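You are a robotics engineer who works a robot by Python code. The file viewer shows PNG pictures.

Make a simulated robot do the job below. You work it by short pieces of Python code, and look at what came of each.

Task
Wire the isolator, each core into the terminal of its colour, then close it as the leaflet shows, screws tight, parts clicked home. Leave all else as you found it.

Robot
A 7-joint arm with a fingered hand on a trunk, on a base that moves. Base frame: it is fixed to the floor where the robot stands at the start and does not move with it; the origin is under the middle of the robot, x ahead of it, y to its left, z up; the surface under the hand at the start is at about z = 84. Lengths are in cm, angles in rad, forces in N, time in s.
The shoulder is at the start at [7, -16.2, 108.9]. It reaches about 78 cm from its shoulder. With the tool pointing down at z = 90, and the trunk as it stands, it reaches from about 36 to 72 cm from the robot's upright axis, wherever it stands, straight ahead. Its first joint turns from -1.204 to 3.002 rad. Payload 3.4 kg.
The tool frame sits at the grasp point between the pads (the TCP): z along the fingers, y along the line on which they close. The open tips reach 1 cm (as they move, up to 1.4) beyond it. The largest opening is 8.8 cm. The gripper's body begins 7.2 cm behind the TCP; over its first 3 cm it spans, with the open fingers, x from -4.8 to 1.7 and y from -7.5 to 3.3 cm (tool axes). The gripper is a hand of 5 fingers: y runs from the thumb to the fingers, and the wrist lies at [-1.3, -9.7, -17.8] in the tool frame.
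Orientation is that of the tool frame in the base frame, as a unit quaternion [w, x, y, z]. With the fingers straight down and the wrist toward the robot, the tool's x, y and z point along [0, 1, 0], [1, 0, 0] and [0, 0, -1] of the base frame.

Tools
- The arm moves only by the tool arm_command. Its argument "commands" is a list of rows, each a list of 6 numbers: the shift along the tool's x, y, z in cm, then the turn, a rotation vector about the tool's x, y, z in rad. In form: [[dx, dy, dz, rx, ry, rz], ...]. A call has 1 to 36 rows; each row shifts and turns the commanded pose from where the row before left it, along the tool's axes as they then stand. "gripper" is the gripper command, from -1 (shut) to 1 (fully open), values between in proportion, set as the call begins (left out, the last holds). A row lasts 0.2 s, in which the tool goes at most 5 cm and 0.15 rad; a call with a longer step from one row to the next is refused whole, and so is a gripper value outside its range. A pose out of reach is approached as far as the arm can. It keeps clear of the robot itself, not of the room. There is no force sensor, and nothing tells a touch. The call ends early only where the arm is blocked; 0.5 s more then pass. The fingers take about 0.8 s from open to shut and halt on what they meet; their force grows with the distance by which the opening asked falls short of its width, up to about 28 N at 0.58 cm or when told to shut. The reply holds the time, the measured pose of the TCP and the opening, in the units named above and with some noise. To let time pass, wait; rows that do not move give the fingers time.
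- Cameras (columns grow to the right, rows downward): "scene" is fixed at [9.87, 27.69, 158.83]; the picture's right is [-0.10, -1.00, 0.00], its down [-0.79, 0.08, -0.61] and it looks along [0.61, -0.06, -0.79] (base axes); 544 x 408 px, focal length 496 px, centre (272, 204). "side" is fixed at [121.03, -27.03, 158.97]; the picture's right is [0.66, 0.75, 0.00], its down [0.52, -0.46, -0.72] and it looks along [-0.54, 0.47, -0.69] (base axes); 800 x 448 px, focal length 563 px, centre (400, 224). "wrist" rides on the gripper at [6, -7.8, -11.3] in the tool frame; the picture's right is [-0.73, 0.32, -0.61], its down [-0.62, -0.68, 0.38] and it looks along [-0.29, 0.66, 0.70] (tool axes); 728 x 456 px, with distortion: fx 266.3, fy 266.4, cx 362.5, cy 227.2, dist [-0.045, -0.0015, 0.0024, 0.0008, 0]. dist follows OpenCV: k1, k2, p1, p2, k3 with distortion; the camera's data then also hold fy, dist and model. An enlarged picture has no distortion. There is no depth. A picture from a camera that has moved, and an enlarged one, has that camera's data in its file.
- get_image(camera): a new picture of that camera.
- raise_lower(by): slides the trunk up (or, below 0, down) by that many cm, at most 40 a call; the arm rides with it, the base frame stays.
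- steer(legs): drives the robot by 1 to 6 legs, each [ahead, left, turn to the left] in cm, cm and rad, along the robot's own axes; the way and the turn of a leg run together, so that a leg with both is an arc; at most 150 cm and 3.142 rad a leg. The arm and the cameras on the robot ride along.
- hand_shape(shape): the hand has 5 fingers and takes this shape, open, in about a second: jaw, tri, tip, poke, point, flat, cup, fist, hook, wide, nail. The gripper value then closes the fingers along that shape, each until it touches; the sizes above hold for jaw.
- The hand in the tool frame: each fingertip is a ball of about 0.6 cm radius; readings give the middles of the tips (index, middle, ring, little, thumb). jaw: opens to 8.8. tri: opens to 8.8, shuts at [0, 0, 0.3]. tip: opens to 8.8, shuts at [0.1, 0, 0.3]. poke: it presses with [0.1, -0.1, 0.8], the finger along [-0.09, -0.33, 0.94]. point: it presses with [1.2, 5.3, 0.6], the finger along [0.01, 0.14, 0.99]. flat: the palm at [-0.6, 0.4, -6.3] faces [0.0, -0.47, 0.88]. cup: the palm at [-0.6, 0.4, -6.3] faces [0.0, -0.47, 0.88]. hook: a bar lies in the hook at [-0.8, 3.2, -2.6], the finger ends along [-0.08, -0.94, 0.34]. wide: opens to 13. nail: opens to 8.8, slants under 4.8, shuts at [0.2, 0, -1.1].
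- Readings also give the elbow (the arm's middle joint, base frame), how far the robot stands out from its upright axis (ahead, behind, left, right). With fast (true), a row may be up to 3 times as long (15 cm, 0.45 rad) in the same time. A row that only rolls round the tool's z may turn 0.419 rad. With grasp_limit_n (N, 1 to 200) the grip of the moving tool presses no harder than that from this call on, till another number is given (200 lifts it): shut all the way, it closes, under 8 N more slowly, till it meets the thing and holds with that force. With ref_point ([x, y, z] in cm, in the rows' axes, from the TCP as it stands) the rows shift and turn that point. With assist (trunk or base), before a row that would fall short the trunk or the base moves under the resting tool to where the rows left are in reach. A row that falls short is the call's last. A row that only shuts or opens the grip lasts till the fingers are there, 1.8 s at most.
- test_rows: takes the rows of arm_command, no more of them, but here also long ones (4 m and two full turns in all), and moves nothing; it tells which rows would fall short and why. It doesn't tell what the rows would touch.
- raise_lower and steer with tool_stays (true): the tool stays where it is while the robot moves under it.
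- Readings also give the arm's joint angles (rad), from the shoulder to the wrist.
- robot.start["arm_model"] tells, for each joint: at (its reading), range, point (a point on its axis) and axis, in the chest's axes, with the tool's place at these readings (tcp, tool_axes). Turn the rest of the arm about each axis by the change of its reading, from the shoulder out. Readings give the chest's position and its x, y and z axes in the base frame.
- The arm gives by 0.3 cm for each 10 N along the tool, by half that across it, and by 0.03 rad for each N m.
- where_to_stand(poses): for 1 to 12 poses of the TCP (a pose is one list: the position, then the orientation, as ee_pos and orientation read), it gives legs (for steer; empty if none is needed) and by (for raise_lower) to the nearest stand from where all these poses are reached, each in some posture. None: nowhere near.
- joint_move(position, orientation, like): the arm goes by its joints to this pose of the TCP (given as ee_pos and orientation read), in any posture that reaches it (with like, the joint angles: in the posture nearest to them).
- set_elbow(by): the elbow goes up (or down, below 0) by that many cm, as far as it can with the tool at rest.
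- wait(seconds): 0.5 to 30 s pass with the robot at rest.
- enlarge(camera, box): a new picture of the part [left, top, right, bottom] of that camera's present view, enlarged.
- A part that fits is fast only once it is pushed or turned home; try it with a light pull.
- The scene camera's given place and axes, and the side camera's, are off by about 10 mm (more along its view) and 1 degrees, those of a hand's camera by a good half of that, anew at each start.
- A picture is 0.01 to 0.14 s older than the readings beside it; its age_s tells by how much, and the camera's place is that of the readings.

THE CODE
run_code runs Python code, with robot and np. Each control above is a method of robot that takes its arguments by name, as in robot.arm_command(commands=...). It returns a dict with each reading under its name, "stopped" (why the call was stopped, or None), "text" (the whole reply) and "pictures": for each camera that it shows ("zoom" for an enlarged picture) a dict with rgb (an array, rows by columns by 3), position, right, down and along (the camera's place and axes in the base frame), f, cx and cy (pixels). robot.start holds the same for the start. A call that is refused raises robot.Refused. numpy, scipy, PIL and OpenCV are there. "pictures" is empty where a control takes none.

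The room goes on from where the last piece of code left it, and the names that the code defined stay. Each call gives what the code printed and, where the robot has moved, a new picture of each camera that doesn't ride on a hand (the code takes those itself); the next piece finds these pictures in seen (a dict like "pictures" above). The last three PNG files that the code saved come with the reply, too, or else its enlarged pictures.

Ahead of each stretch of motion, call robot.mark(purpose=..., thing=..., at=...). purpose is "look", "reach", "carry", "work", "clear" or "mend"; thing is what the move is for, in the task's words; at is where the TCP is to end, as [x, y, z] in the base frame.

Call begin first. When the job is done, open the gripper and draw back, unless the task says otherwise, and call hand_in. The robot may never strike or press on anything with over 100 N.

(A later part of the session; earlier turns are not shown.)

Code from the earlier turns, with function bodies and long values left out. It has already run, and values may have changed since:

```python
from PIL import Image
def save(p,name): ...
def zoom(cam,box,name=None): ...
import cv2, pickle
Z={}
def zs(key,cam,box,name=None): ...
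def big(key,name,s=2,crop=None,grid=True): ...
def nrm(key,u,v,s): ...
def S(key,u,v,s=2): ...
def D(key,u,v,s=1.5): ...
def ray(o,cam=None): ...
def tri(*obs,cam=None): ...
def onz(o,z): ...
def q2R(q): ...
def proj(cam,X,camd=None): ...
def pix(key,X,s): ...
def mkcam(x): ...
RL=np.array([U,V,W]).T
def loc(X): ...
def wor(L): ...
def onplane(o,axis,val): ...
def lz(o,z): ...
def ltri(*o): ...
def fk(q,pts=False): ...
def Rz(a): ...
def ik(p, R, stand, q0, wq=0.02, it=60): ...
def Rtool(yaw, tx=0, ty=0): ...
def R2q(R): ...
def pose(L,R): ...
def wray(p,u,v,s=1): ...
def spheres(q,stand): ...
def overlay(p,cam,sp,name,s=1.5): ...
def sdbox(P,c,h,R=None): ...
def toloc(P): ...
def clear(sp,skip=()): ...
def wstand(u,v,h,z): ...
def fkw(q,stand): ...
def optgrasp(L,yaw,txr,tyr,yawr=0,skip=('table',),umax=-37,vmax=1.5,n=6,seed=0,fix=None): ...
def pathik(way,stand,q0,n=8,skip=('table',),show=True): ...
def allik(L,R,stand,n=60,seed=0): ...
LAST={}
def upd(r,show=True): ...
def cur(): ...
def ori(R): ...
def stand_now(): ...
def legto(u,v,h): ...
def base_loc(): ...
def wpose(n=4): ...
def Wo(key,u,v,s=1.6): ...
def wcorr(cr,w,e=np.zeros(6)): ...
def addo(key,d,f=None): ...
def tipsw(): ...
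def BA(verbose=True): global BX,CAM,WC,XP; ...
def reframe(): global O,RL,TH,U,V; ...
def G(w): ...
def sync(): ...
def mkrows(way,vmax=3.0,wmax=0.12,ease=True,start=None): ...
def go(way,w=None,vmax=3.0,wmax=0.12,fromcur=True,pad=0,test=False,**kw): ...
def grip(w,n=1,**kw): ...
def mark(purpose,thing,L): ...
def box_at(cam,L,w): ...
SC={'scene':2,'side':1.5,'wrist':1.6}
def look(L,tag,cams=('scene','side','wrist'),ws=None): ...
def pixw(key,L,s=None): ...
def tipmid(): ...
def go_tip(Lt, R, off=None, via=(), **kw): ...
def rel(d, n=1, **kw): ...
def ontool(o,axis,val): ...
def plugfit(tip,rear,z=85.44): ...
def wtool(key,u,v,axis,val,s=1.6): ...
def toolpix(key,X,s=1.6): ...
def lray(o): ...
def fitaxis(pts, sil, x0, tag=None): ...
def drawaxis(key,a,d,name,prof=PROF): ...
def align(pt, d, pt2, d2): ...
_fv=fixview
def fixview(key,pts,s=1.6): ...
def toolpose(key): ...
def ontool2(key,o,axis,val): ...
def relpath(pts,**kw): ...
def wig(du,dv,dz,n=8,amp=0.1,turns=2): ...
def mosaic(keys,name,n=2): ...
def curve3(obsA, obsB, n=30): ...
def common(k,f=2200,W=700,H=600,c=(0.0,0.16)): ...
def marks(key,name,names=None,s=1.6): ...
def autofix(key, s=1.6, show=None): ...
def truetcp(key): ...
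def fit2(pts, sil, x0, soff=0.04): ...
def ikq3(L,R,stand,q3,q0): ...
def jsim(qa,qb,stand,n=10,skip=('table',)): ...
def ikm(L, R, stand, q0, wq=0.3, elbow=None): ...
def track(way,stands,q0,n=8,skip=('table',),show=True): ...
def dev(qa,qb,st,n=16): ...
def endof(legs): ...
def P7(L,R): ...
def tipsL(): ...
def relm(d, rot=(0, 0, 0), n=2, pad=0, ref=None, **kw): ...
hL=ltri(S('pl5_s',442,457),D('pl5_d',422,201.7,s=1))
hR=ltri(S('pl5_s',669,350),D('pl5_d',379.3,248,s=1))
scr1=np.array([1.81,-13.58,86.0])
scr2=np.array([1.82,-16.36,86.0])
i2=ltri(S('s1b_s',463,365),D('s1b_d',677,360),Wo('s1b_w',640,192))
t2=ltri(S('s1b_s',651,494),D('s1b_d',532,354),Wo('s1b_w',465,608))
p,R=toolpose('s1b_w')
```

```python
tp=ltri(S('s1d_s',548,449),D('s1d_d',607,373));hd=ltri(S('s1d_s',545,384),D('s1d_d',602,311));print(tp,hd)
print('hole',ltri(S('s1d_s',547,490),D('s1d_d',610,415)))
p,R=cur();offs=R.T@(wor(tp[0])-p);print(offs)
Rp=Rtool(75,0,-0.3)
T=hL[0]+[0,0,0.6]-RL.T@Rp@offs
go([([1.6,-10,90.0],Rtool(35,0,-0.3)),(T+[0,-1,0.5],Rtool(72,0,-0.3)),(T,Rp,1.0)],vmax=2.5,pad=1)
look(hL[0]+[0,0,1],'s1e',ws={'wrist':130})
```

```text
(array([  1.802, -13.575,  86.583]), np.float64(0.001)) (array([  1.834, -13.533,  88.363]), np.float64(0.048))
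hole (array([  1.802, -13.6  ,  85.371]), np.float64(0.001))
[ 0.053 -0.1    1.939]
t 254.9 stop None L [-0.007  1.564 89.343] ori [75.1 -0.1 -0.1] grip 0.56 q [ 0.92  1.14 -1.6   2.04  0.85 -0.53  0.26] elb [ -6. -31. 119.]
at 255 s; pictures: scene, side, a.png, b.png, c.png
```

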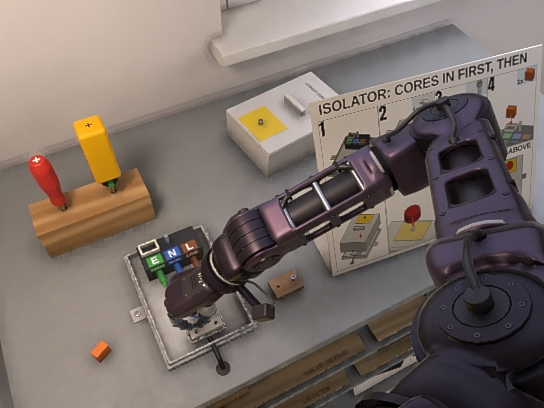

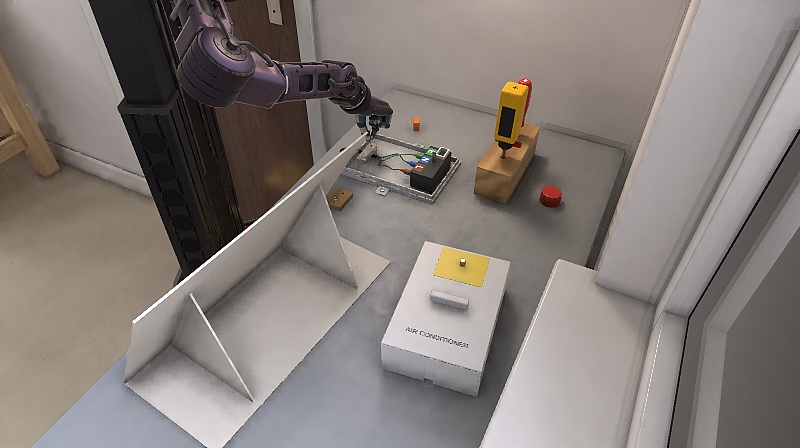

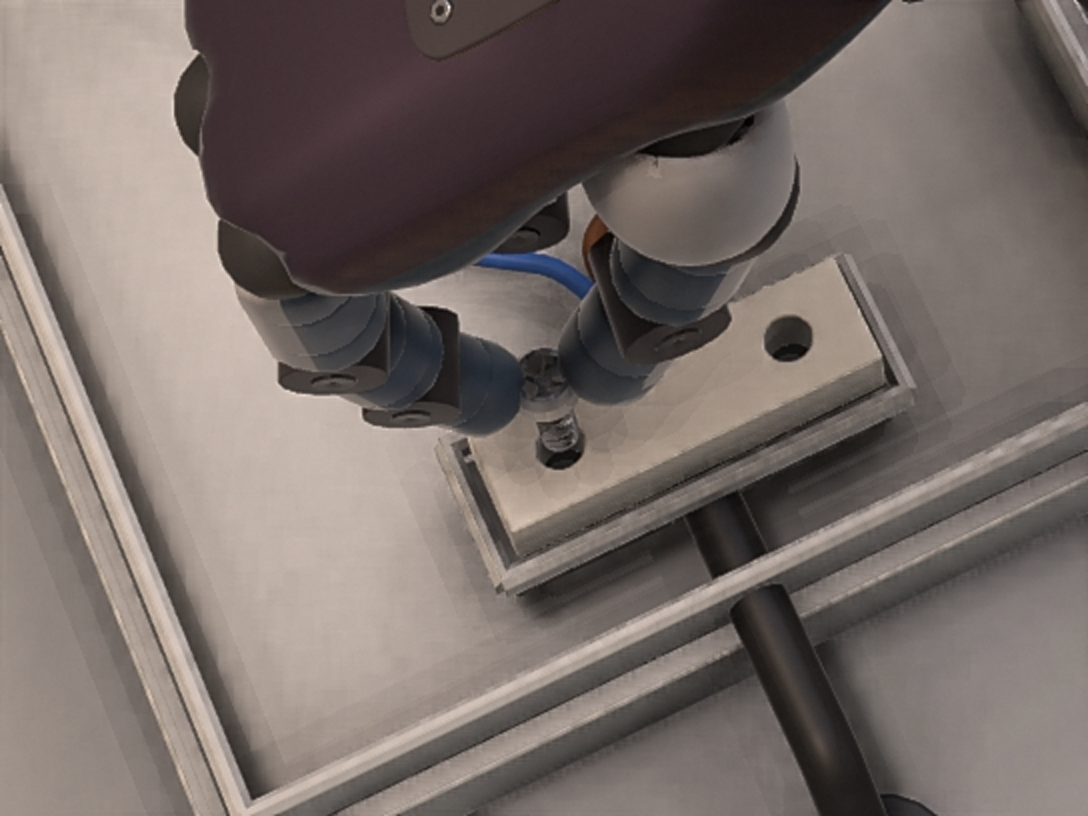

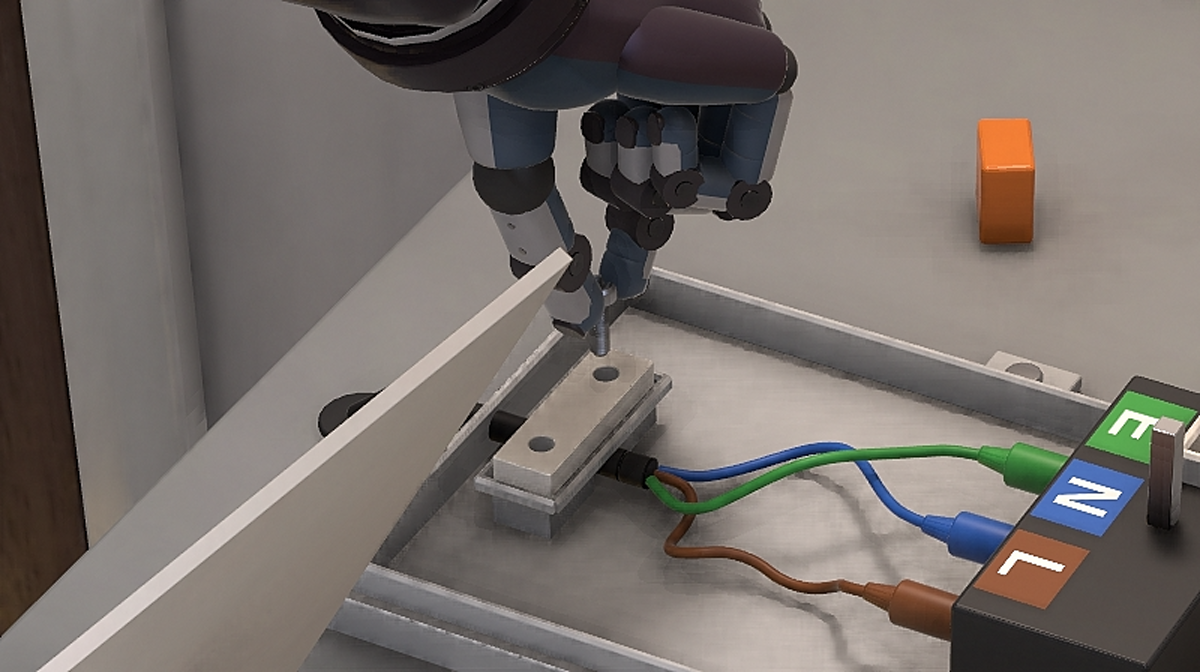

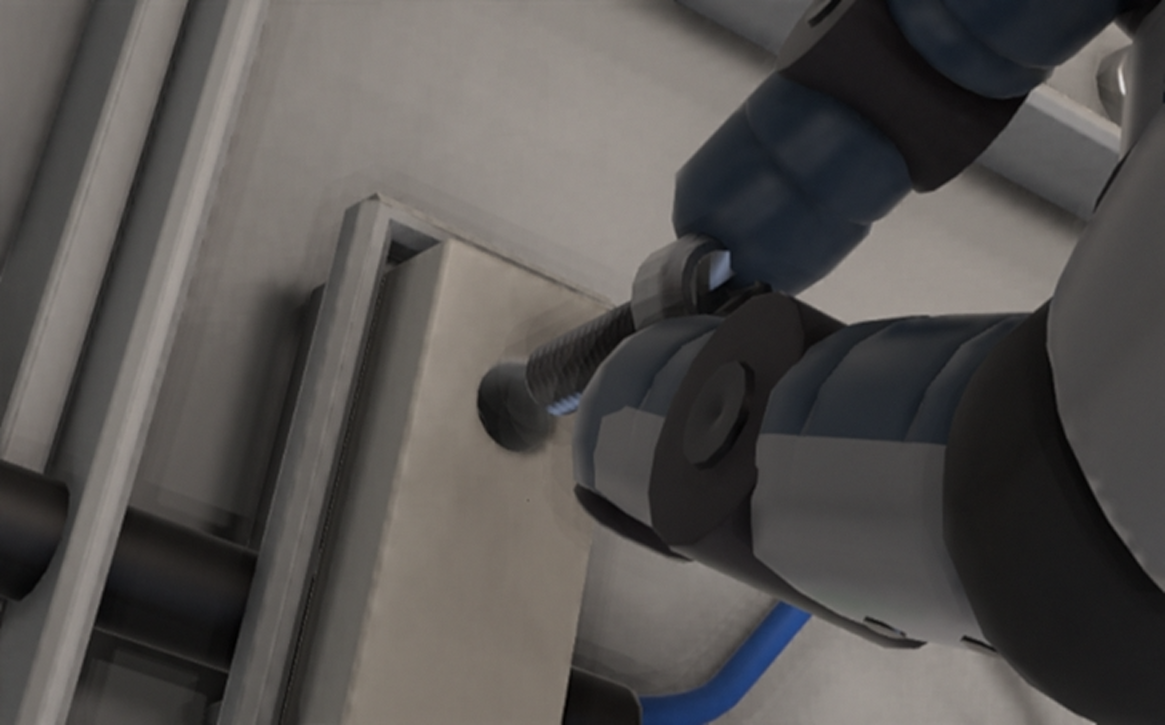

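```python
def mag(tag,L,half=(60,45,110),name='a.png',pts=(),cams='sdw',size=500):
    # magnified crops around L, with ticks in the coordinates of look()'s pictures
    ims=[]
    for c,h in zip('sdw',half):
        if c not in cams: continue
        k=tag+'_'+c;s=SC[Z[k]['cam']];u,v=pixw(k,L);im=np.asarray(Z[k]['rgb']).astype(np.uint8)
        x0,y0=int(round((u-h)/10)*10),int(round((v-h)/10)*10);m=size/(2*h)
        M=np.array([[s*m,0,(s/2-x0)*m-0.5],[0,s*m,(s/2-y0)*m-0.5]])
        o=cv2.warpAffine(im,M,(size,size),flags=cv2.INTER_CUBIC).astype(float)
        lo,hi=np.percentile(o,[0.5,99.7]);o=(np.clip((o-lo)/(hi-lo+1e-6),0,1)**0.8*255).astype(np.uint8)
        step=10 if h<70 else (20 if h<130 else 50)
        for t in range(0,int(2*h)+1,10):
            for val,horiz in ((x0+t,True),(y0+t,False)):
                if val%step: continue
                p_=int(t*m)
                if horiz: cv2.line(o,(p_,0),(p_,7),(255,255,0),1);cv2.putText(o,str(val),(p_-11,18),0,0.33,(255,255,0),1)
                else: cv2.line(o,(0,p_),(7,p_),(255,255,0),1);cv2.putText(o,str(val),(9,p_+3),0,0.33,(255,255,0),1)
        for P,col in pts:
            pp=np.atleast_2d(P);cam=Wo(k,0,0)[0] if c=='w' else Z[k]['cam'];uv=[]
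            for q_ in pp:
                n=proj(cam,wor(q_));uv.append(((np.array([n[0]*Z[k]['f']+Z[k]['cx'],n[1]*Z[k]['f']+Z[k]['cy']])*s)-[x0,y0])*m)
            uv=np.array(uv)
            if len(uv)==1: cv2.drawMarker(o,tuple(int(x) for x in uv[0]),col,0,9)
            else: cv2.polylines(o,[np.round(uv*8).astype(np.int32)],False,col,1,cv2.LINE_AA,3)
        ims.append(o)
    Image.fromarray(np.hstack(ims)).save(name)
def circ(c,r,ax=(0,0,1)):
    ax=np.array(ax,float);ax/=np.linalg.norm(ax);a=np.cross(ax,[1,0,0] if abs(ax[0])<0.9 else [0,1,0]);a/=np.linalg.norm(a);b=np.cross(ax,a);t=np.linspace(0,2*np.pi,41)[:,None]
    return np.array(c)+r*(np.cos(t)*a+np.sin(t)*b)
XP['bhL']=wor(hL[0]);XP['bhR']=wor(hR[0])
_fv('s1e_w',{'bhL':(518,406)},1.6)
tp=ltri(S('s1e_s',560,433),D('s1e_d',599,349),Wo('s1e_w',556,382));print(tp,ltri(S('s1e_s',560,433),D('s1e_d',599,349)),ltri(S('s1e_s',560,446),D('s1e_d',606,373)))
mag('s1e',tp[0],pts=[(circ(tp[0],0.24),(255,0,0)),(circ(hL[0],0.3),(0,255,0)),(circ(tp[0]+[0,0,1.5],0.46),(255,0,255))],half=(70,50,150))
```

```text
view fix [-0.058  0.002 -0.032] res [-0.4 -0.1]
(array([-0.089,  1.494, 87.478]), np.float64(0.027)) (array([-0.098,  1.512, 87.479]), np.float64(0.01)) (array([ 0.048,  1.536, 86.797]), np.float64(0.001))
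at 255 s; pictures: a.png
```

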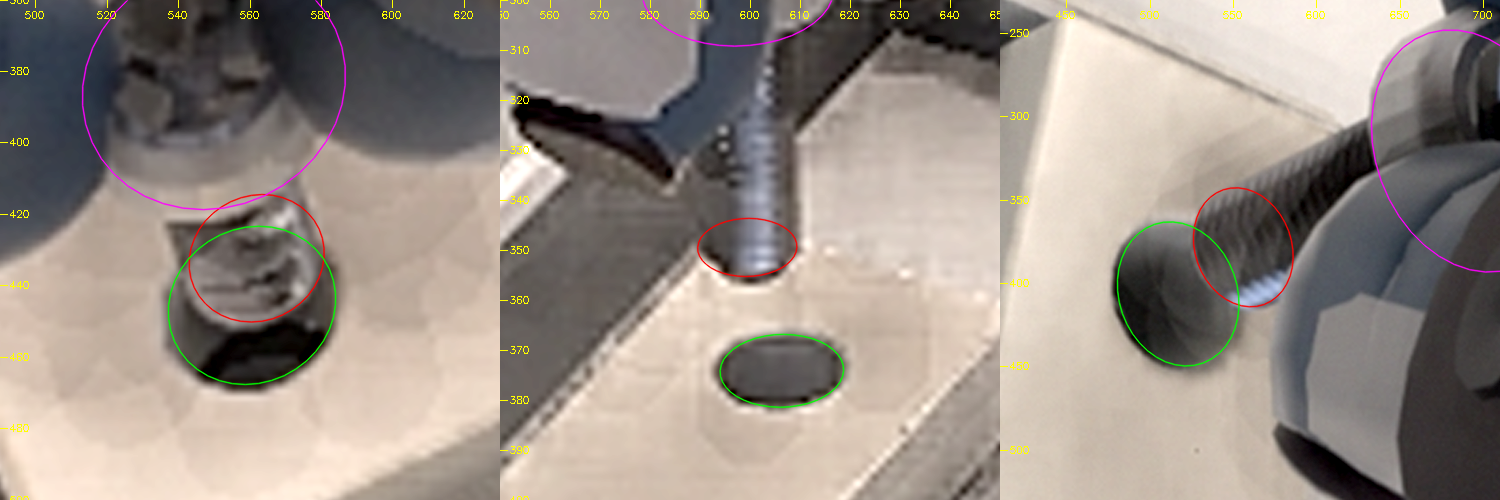

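```python
relm([0.14,0.025,-0.45],rot=(1,-2.5,0),ref=[-0.085,1.505,87.46],n=2,pad=1)
look(hL[0]+[0,0,1],'s1f',ws={'wrist':130})
def tipview(tag,guess,hole,name='a.png'):
    mag(tag,guess,pts=[(circ(guess,0.24),(255,0,0)),(circ(hole,0.3),(0,255,0)),(circ(np.array(guess)+[0,0,1.5],0.46),(255,0,255))],half=(70,50,150),name=name)
tipview('s1f',[0.055,1.53,87.01],hL[0],'d.png')
```

```text
t 255.7 stop None L [ 0.071  1.543 89.163] ori [75.2 -1.8 -2.2] grip 0.56 q [ 0.86  1.15 -1.57  2.05  0.74 -0.5   0.31] elb [ -7. -31. 119.]
at 256 s; pictures: scene, side, b.png, c.png, d.png
```

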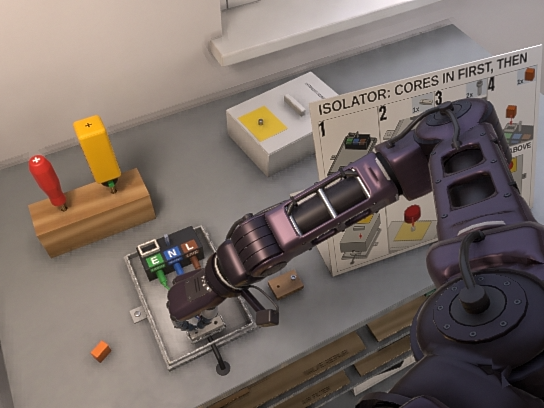

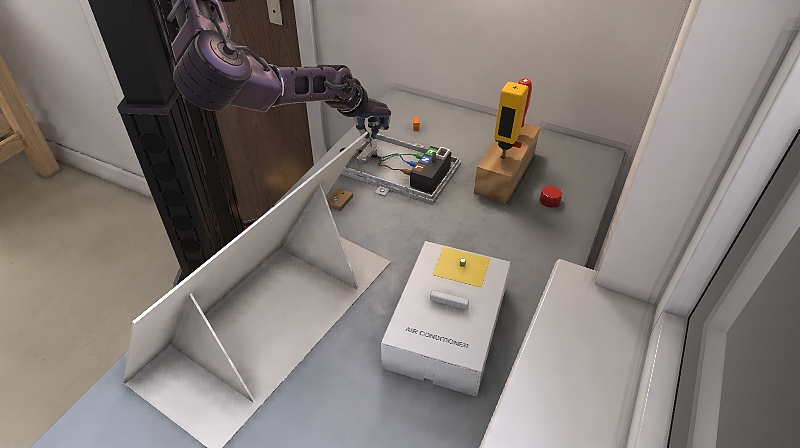

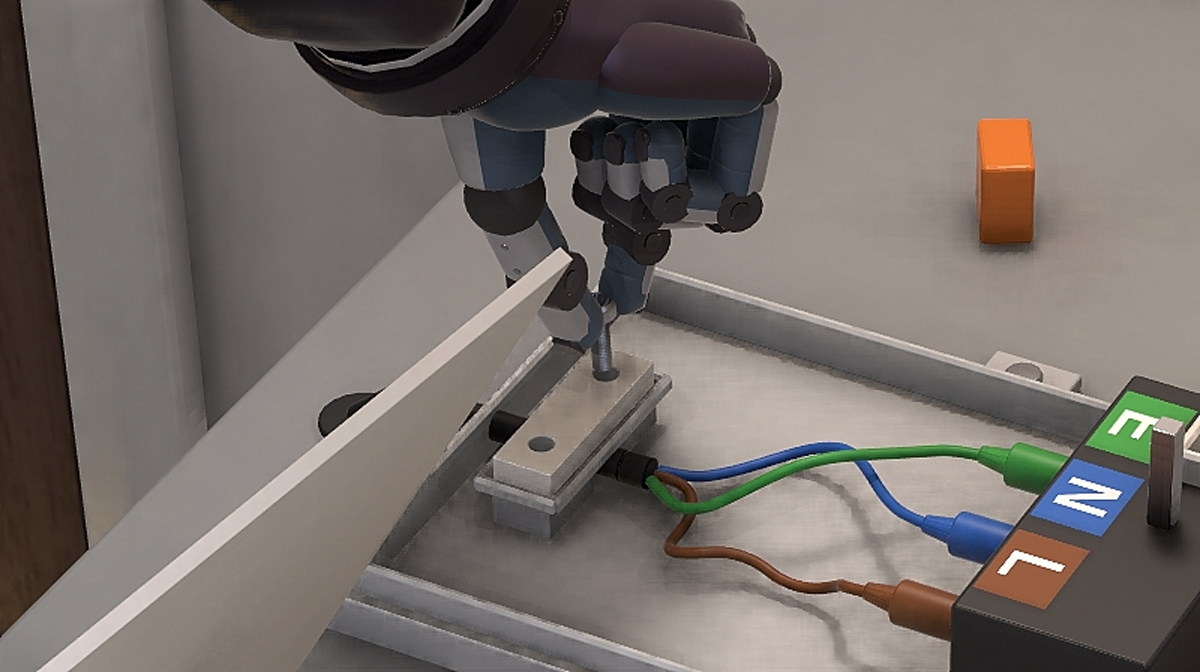

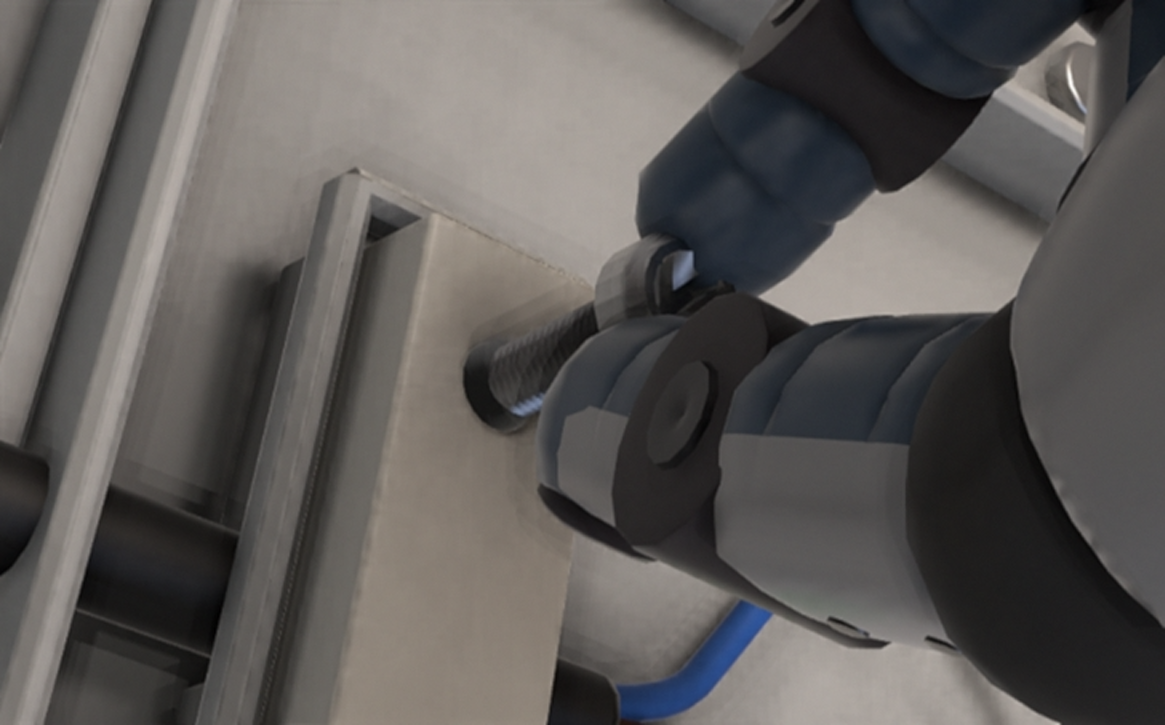

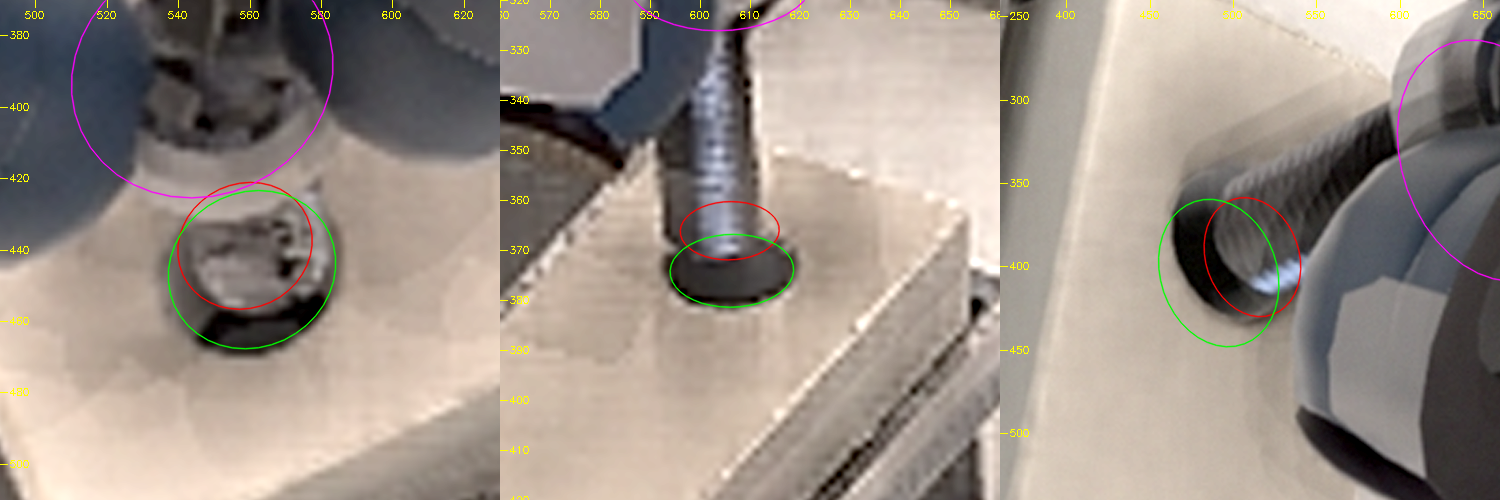

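```python
_fv('s1f_w',{'bhL':(502,387)},1.6)
tp=ltri(S('s1f_s',562.5,439.5),D('s1f_d',603.3,366),Wo('s1f_w',520,382));print(tp)
e=np.array([0.045,1.54,0])-tp[0];print(e)
relpath([[e[0],e[1],-0.1],[e[0],e[1],-0.45],[e[0],e[1],-0.85],[e[0],e[1],-0.85]])
look(hL[0]+[0,0,1],'s1g',ws={'wrist':130})
```

```text
view fix [-0.014 -0.08  -0.05 ] res [-0.3  0.5]
(array([ 0.018,  1.485, 87.035]), np.float64(0.013))
[  0.027   0.055 -87.035]
t 256.6 stop None L [ 0.238  1.528 88.203] ori [75.2 -1.8 -2.2] grip 0.49 q [ 0.85  1.14 -1.57  2.02  0.73 -0.48  0.31] elb [ -7. -31. 118.]
at 257 s; pictures: scene, side, a.png, b.png, c.png
```

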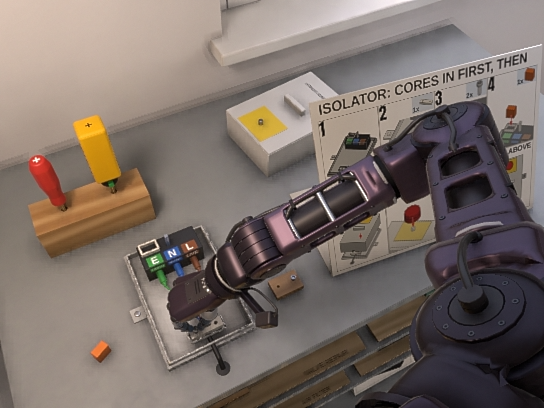

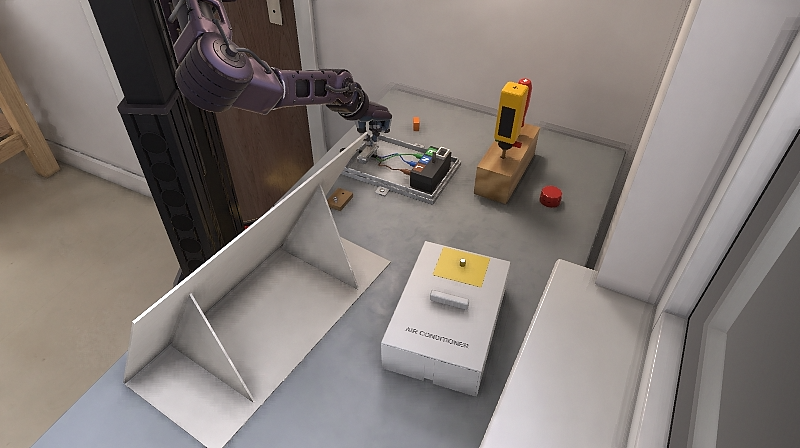

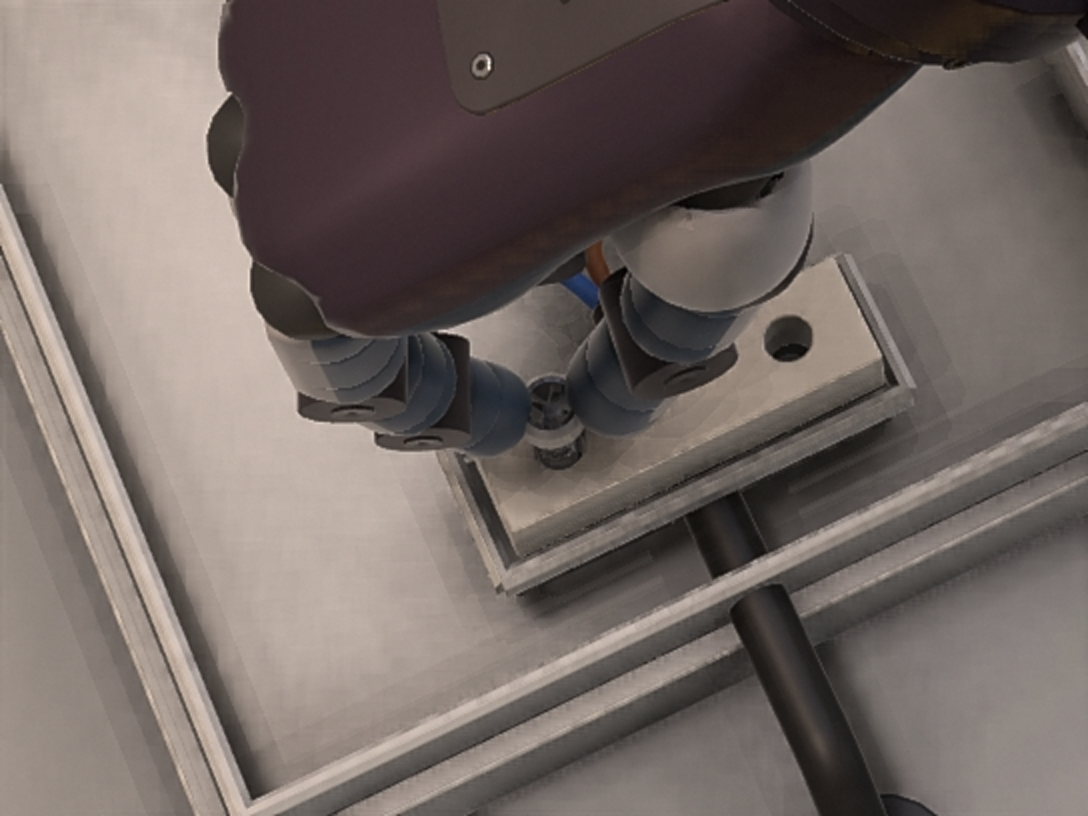

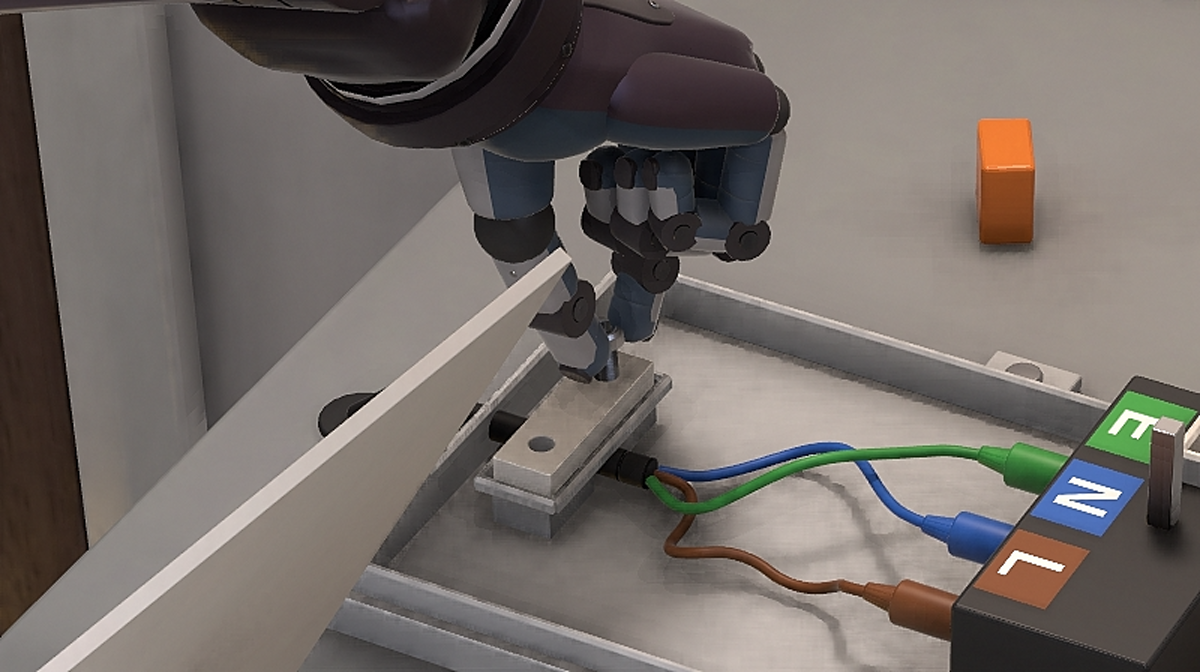

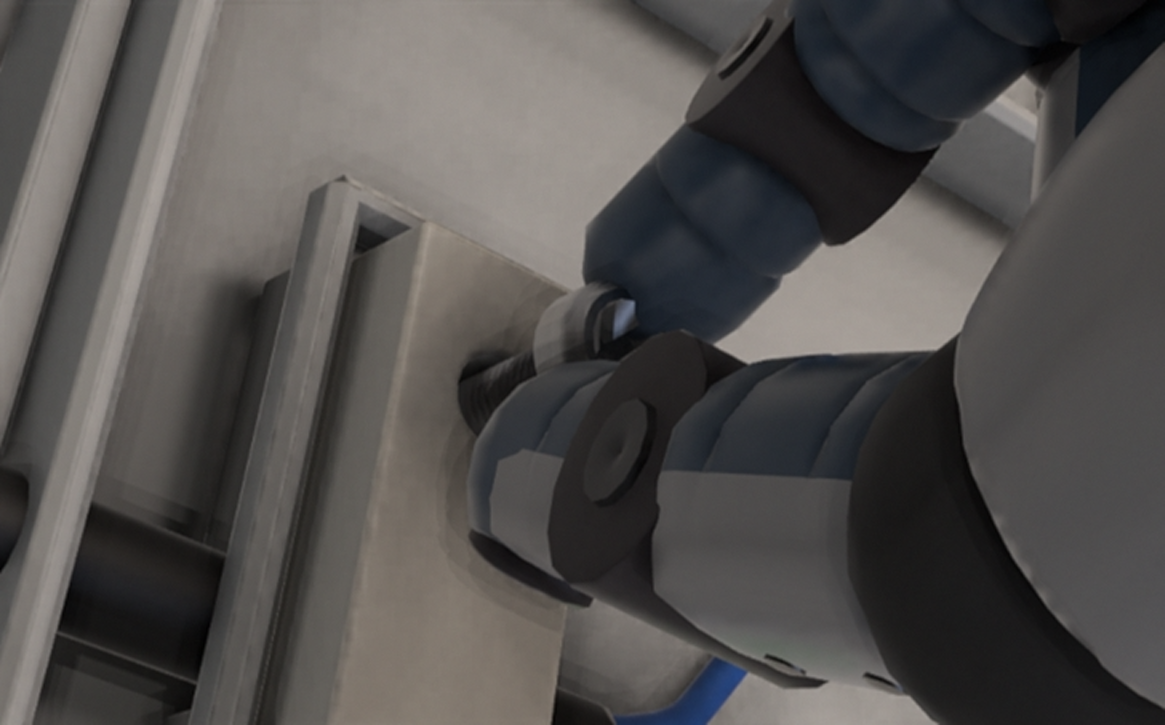

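```python
_fv('s1g_w',{'bhL':(498,394)},1.6)
g=np.array([0.15,1.50,87.65])
mag('s1g',g,pts=[(circ(g,0.46),(255,0,255)),(circ(g+[0,0,0.4],0.36),(255,0,0)),(circ(hL[0],0.3),(0,255,0))],half=(70,50,150),name='a.png')
print(truetcp('s1g_w'),truetcp('s1f_w'),truetcp('s1e_w'))
```

```text
view fix [-0.009 -0.063 -0.041] res [-0.3  0.4]
[ 0.27   1.469 88.278] [ 0.133  1.56  88.98 ] [ 0.101  1.578 89.417]
at 257 s; pictures: a.png
```

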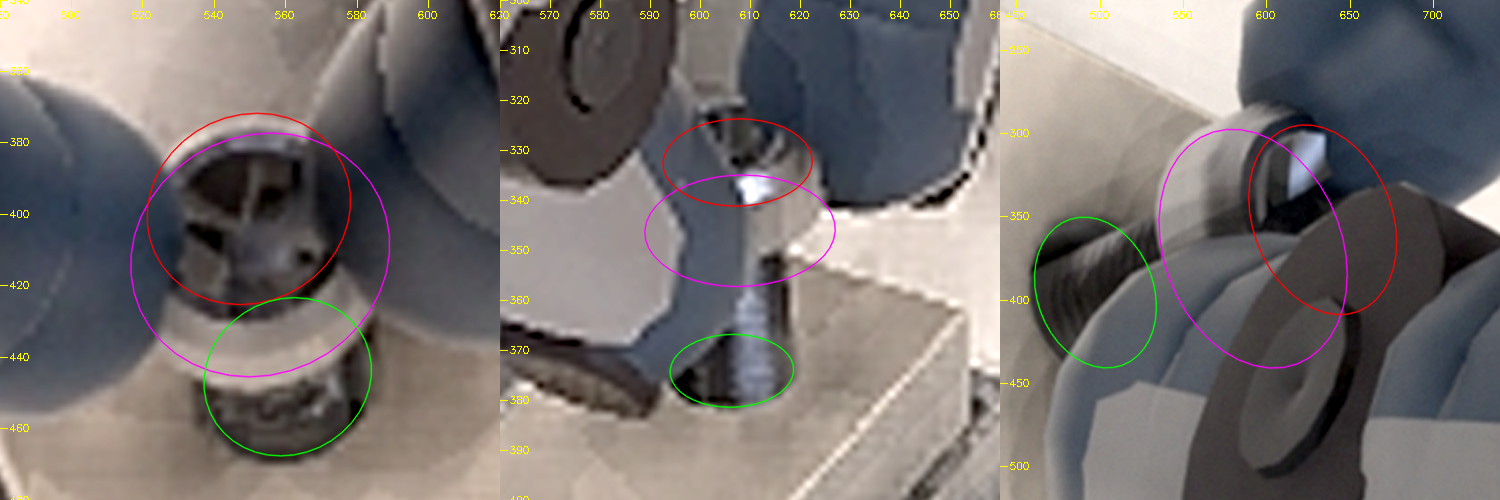

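```python
relpath([[-0.08,0.07,-0.2],[-0.08,0.07,-0.4],[-0.08,0.07,-0.6],[-0.08,0.07,-0.6]])
look(hL[0]+[0,0,1],'s1h',ws={'wrist':130})
g=np.array([0.03,1.56,87.25])
mag('s1h',g,pts=[(circ(g,0.46),(255,0,255)),(circ(g+[0,0,0.4],0.36),(255,0,0)),(circ(hL[0],0.3),(0,255,0))],half=(70,50,150),name='d.png')
print(LAST['fingertips'])
```

```text
t 257.4 stop None L [ 0.155  1.67  87.683] ori [75.2 -1.8 -2.2] grip 0.48 q [ 0.84  1.13 -1.56  2.    0.71 -0.48  0.31] elb [ -7. -31. 118.]
[[0.0, 0.73, 0.29], [-0.68, -0.22, -4.74], [-2.16, -0.39, -5.42], [-2.99, -0.5, -5.75], [0.11, -0.89, 0.25]]
at 257 s; pictures: scene, side, b.png, c.png, d.png
```

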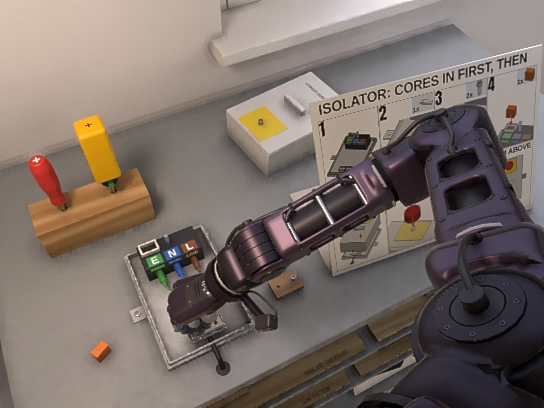

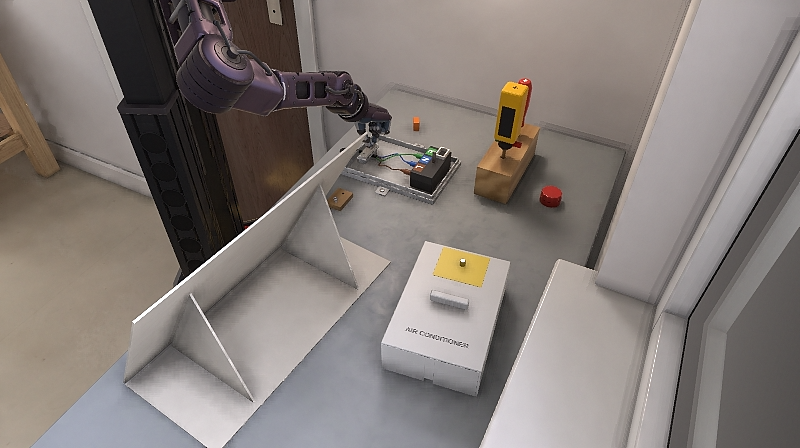

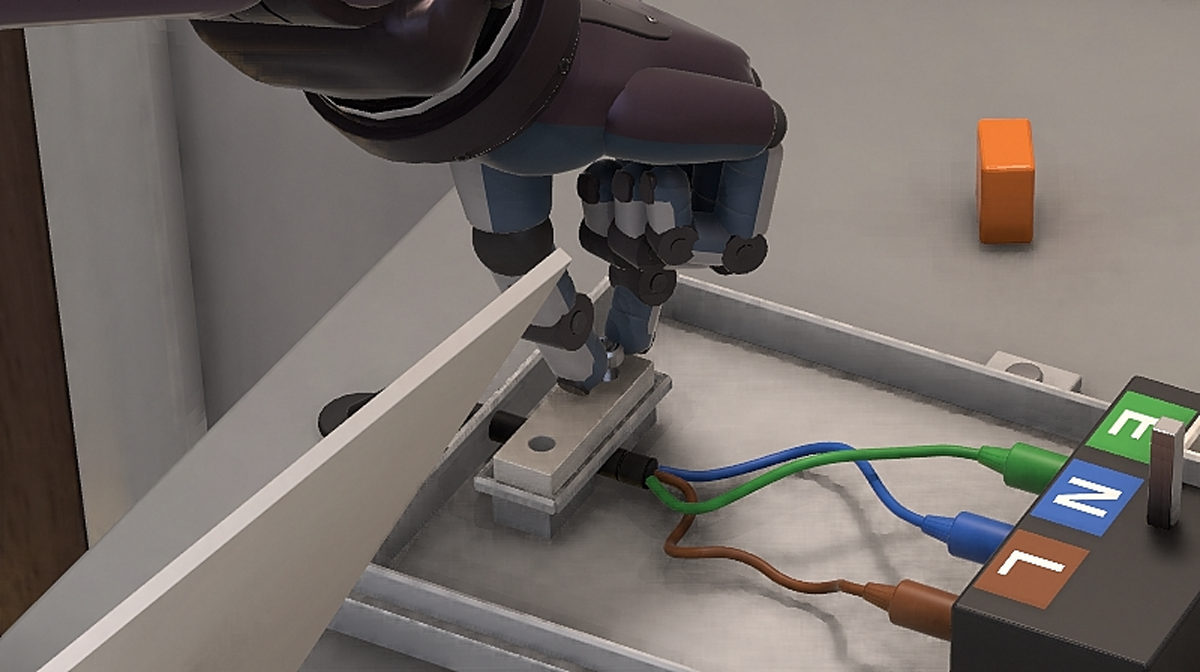

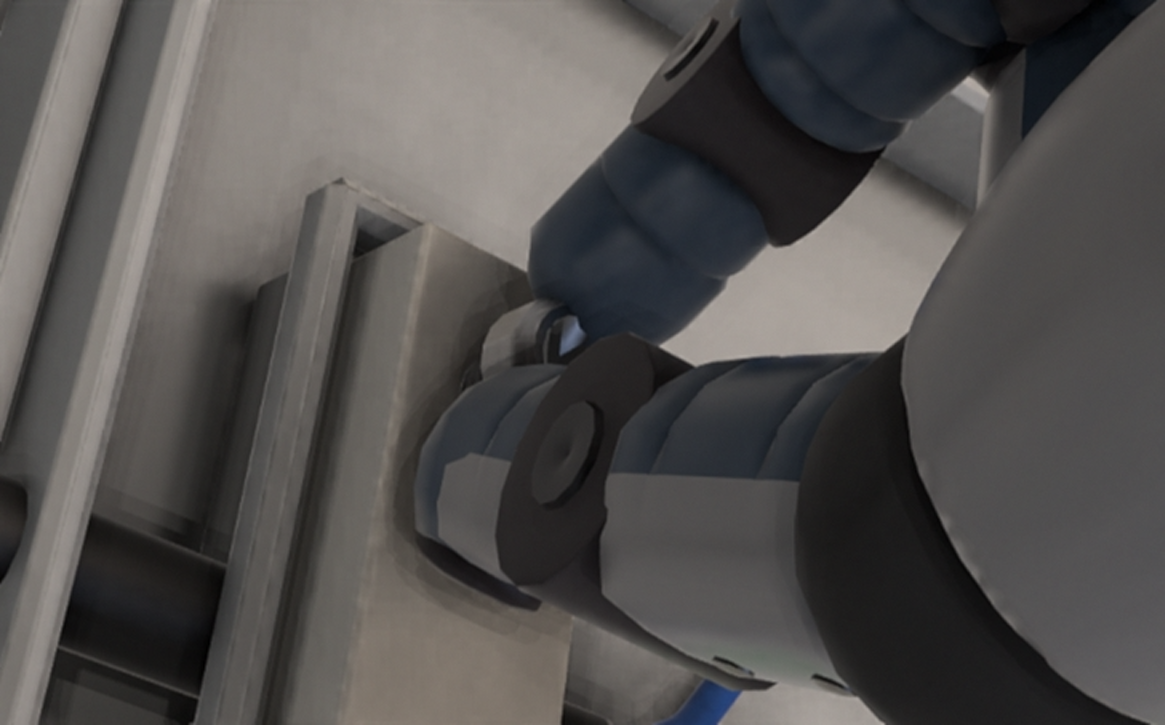

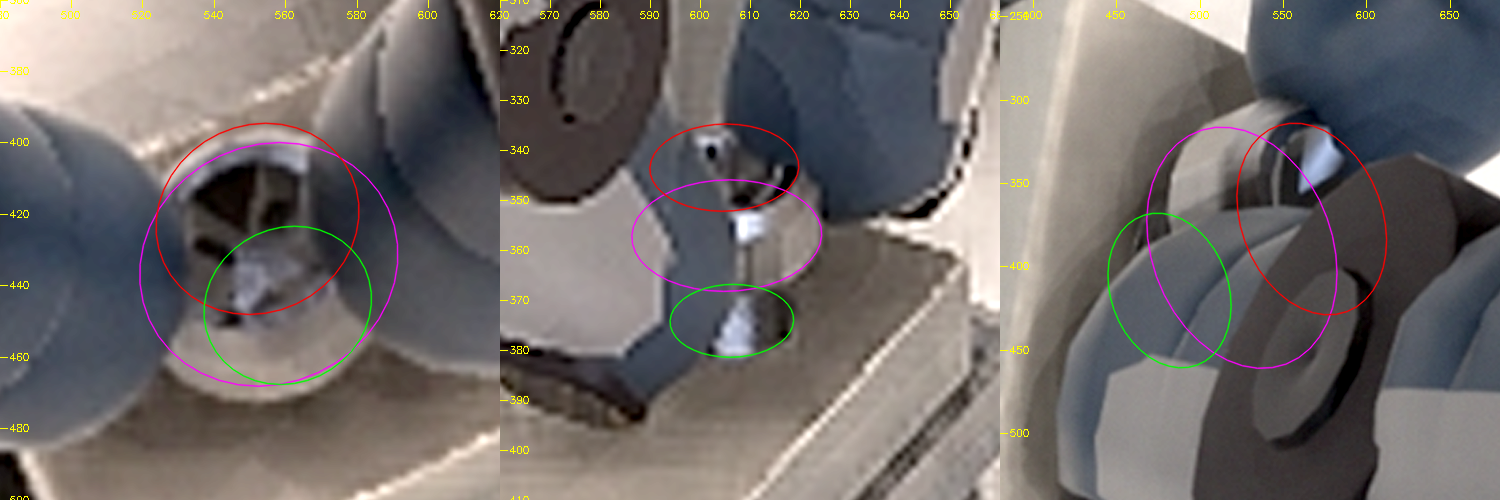

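```python
mark('clear','screw',[0.3,0,90])
grip(1.7,n=2,grasp_limit_n=200)
go([([0.15,1.67,89.2],None,1.0),([0.5,-1.5,90.3],Rtool(66,0,0),2.0)])
look(hL[0]+[0,0,1],'s1i',ws={'wrist':130})
g=np.array([0.01,1.58,87.2])
mag('s1i',g,pts=[(circ(g,0.46),(255,0,255)),(circ(g+[0,0,0.4],0.36),(255,0,0)),(circ(hL[0],0.3),(0,255,0))],half=(70,50,150),name='d.png')
```

```text
t 259.0 stop None L [ 0.194  1.87  87.763] ori [75.2 -1.8 -2.1] grip 1.98 q [ 0.84  1.12 -1.56  2.    0.71 -0.48  0.32] elb [ -7. -31. 118.]
tips [[0.54, 3.31, 87.49], [-0.13, 0.39, 87.48]] [0.05, 1.47, 0.32] [-0.06, -1.52, 0.24]
t 260.4 stop None L [ 0.506 -1.757 90.013] ori [65.7  0.   0.1] grip 1.85 q [ 0.81  1.25 -1.5   2.1   0.7  -0.55  0.47] elb [ -9. -33. 120.]
at 260 s; pictures: scene, side, b.png, c.png, d.png
```

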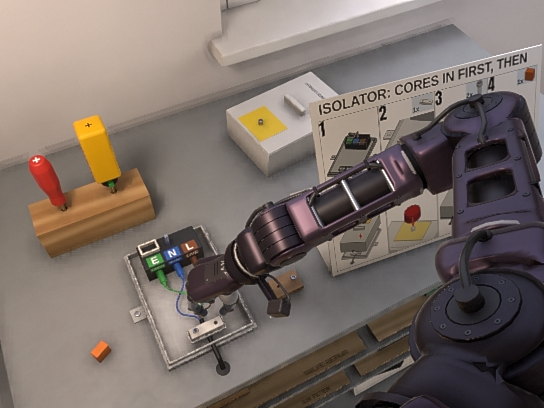

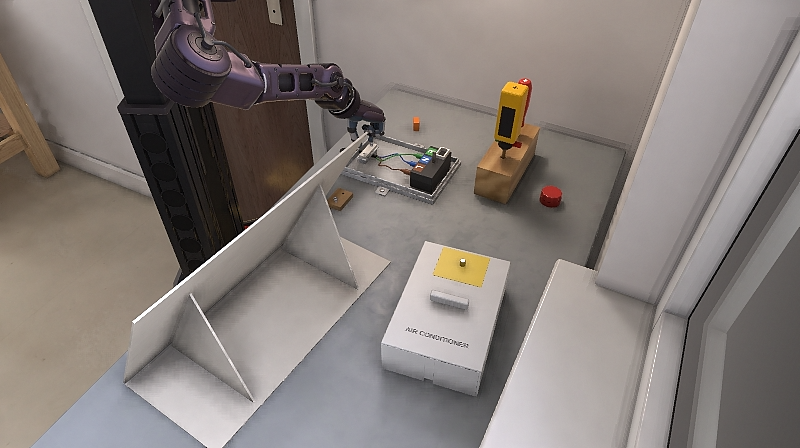

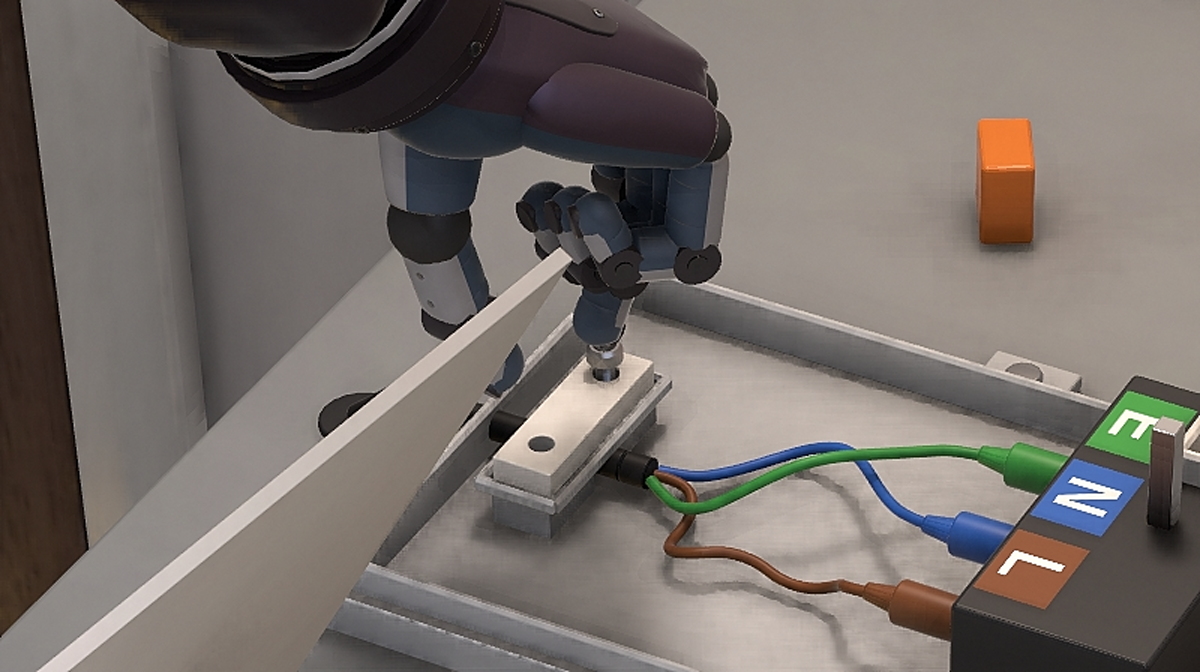

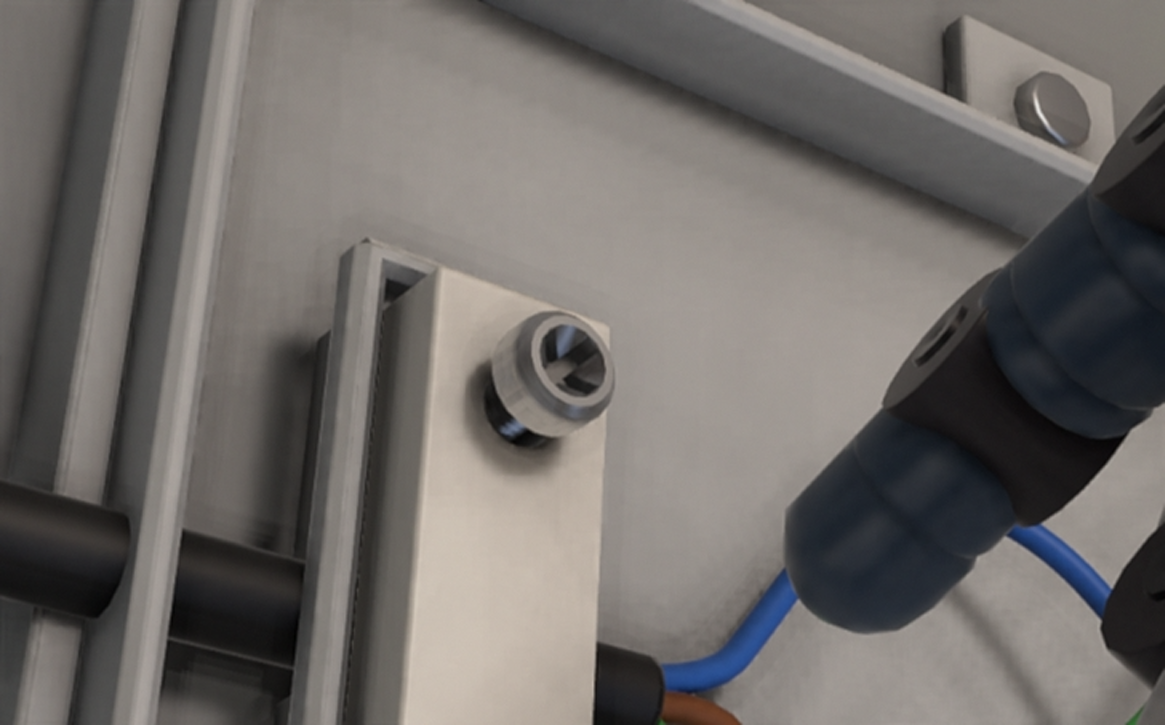

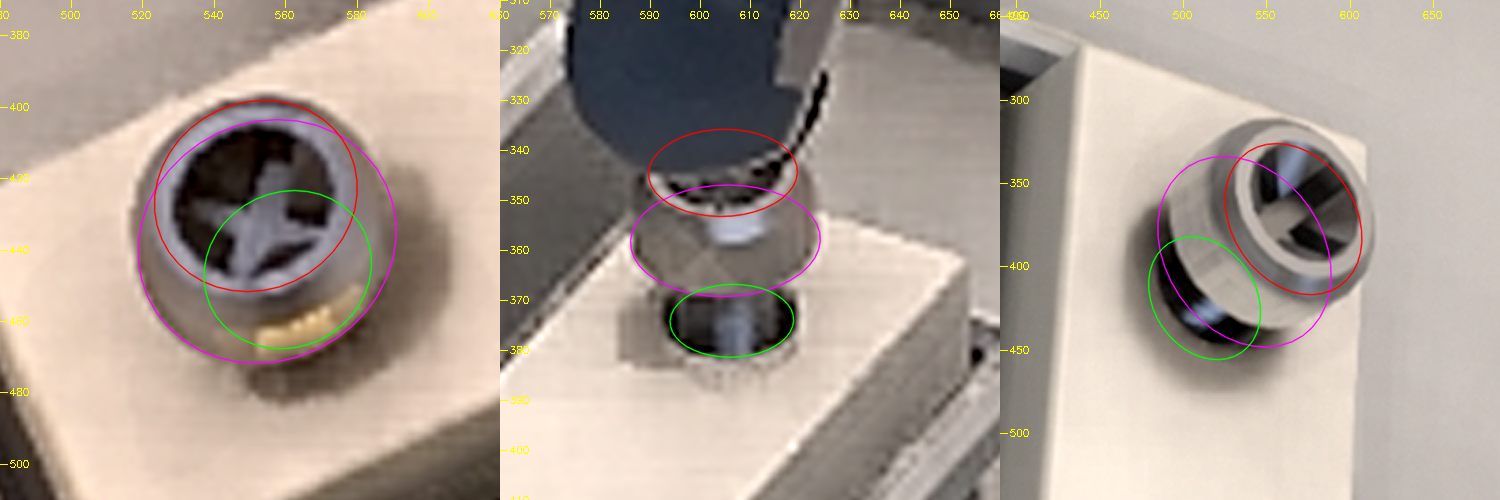

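```python
mark('reach','screw',[1.9,-16.37,86.3])
go([([1.4,-10,90.0],Rtool(38,0,0)),([1.88,-16.37,87.6],Rtool(25,0,-0.3))],w=2.0,vmax=2.5,pad=2)
look(scr2+[0,0,0.5],'s2a',ws={'wrist':130})
print(tipsL()[[0,4]],LAST['fingertips'])
```

```text
t 262.9 stop None L [  1.718 -16.326  87.573] ori [25.2 -0.2 -0.2] grip 2.0 q [ 0.39  1.51 -1.33  2.11 -0.04 -0.6   1.58] elb [-14. -38. 124.]
[[  3.027 -15.655  87.257]
 [  0.163 -17.037  87.327]] [[0.05, 1.47, 0.32], [-0.7, -0.37, -4.06], [-2.13, -0.48, -4.59], [-3.22, -0.7, -5.28], [0.02, -1.71, 0.24]]
at 263 s; pictures: scene, side, a.png, b.png, c.png
```

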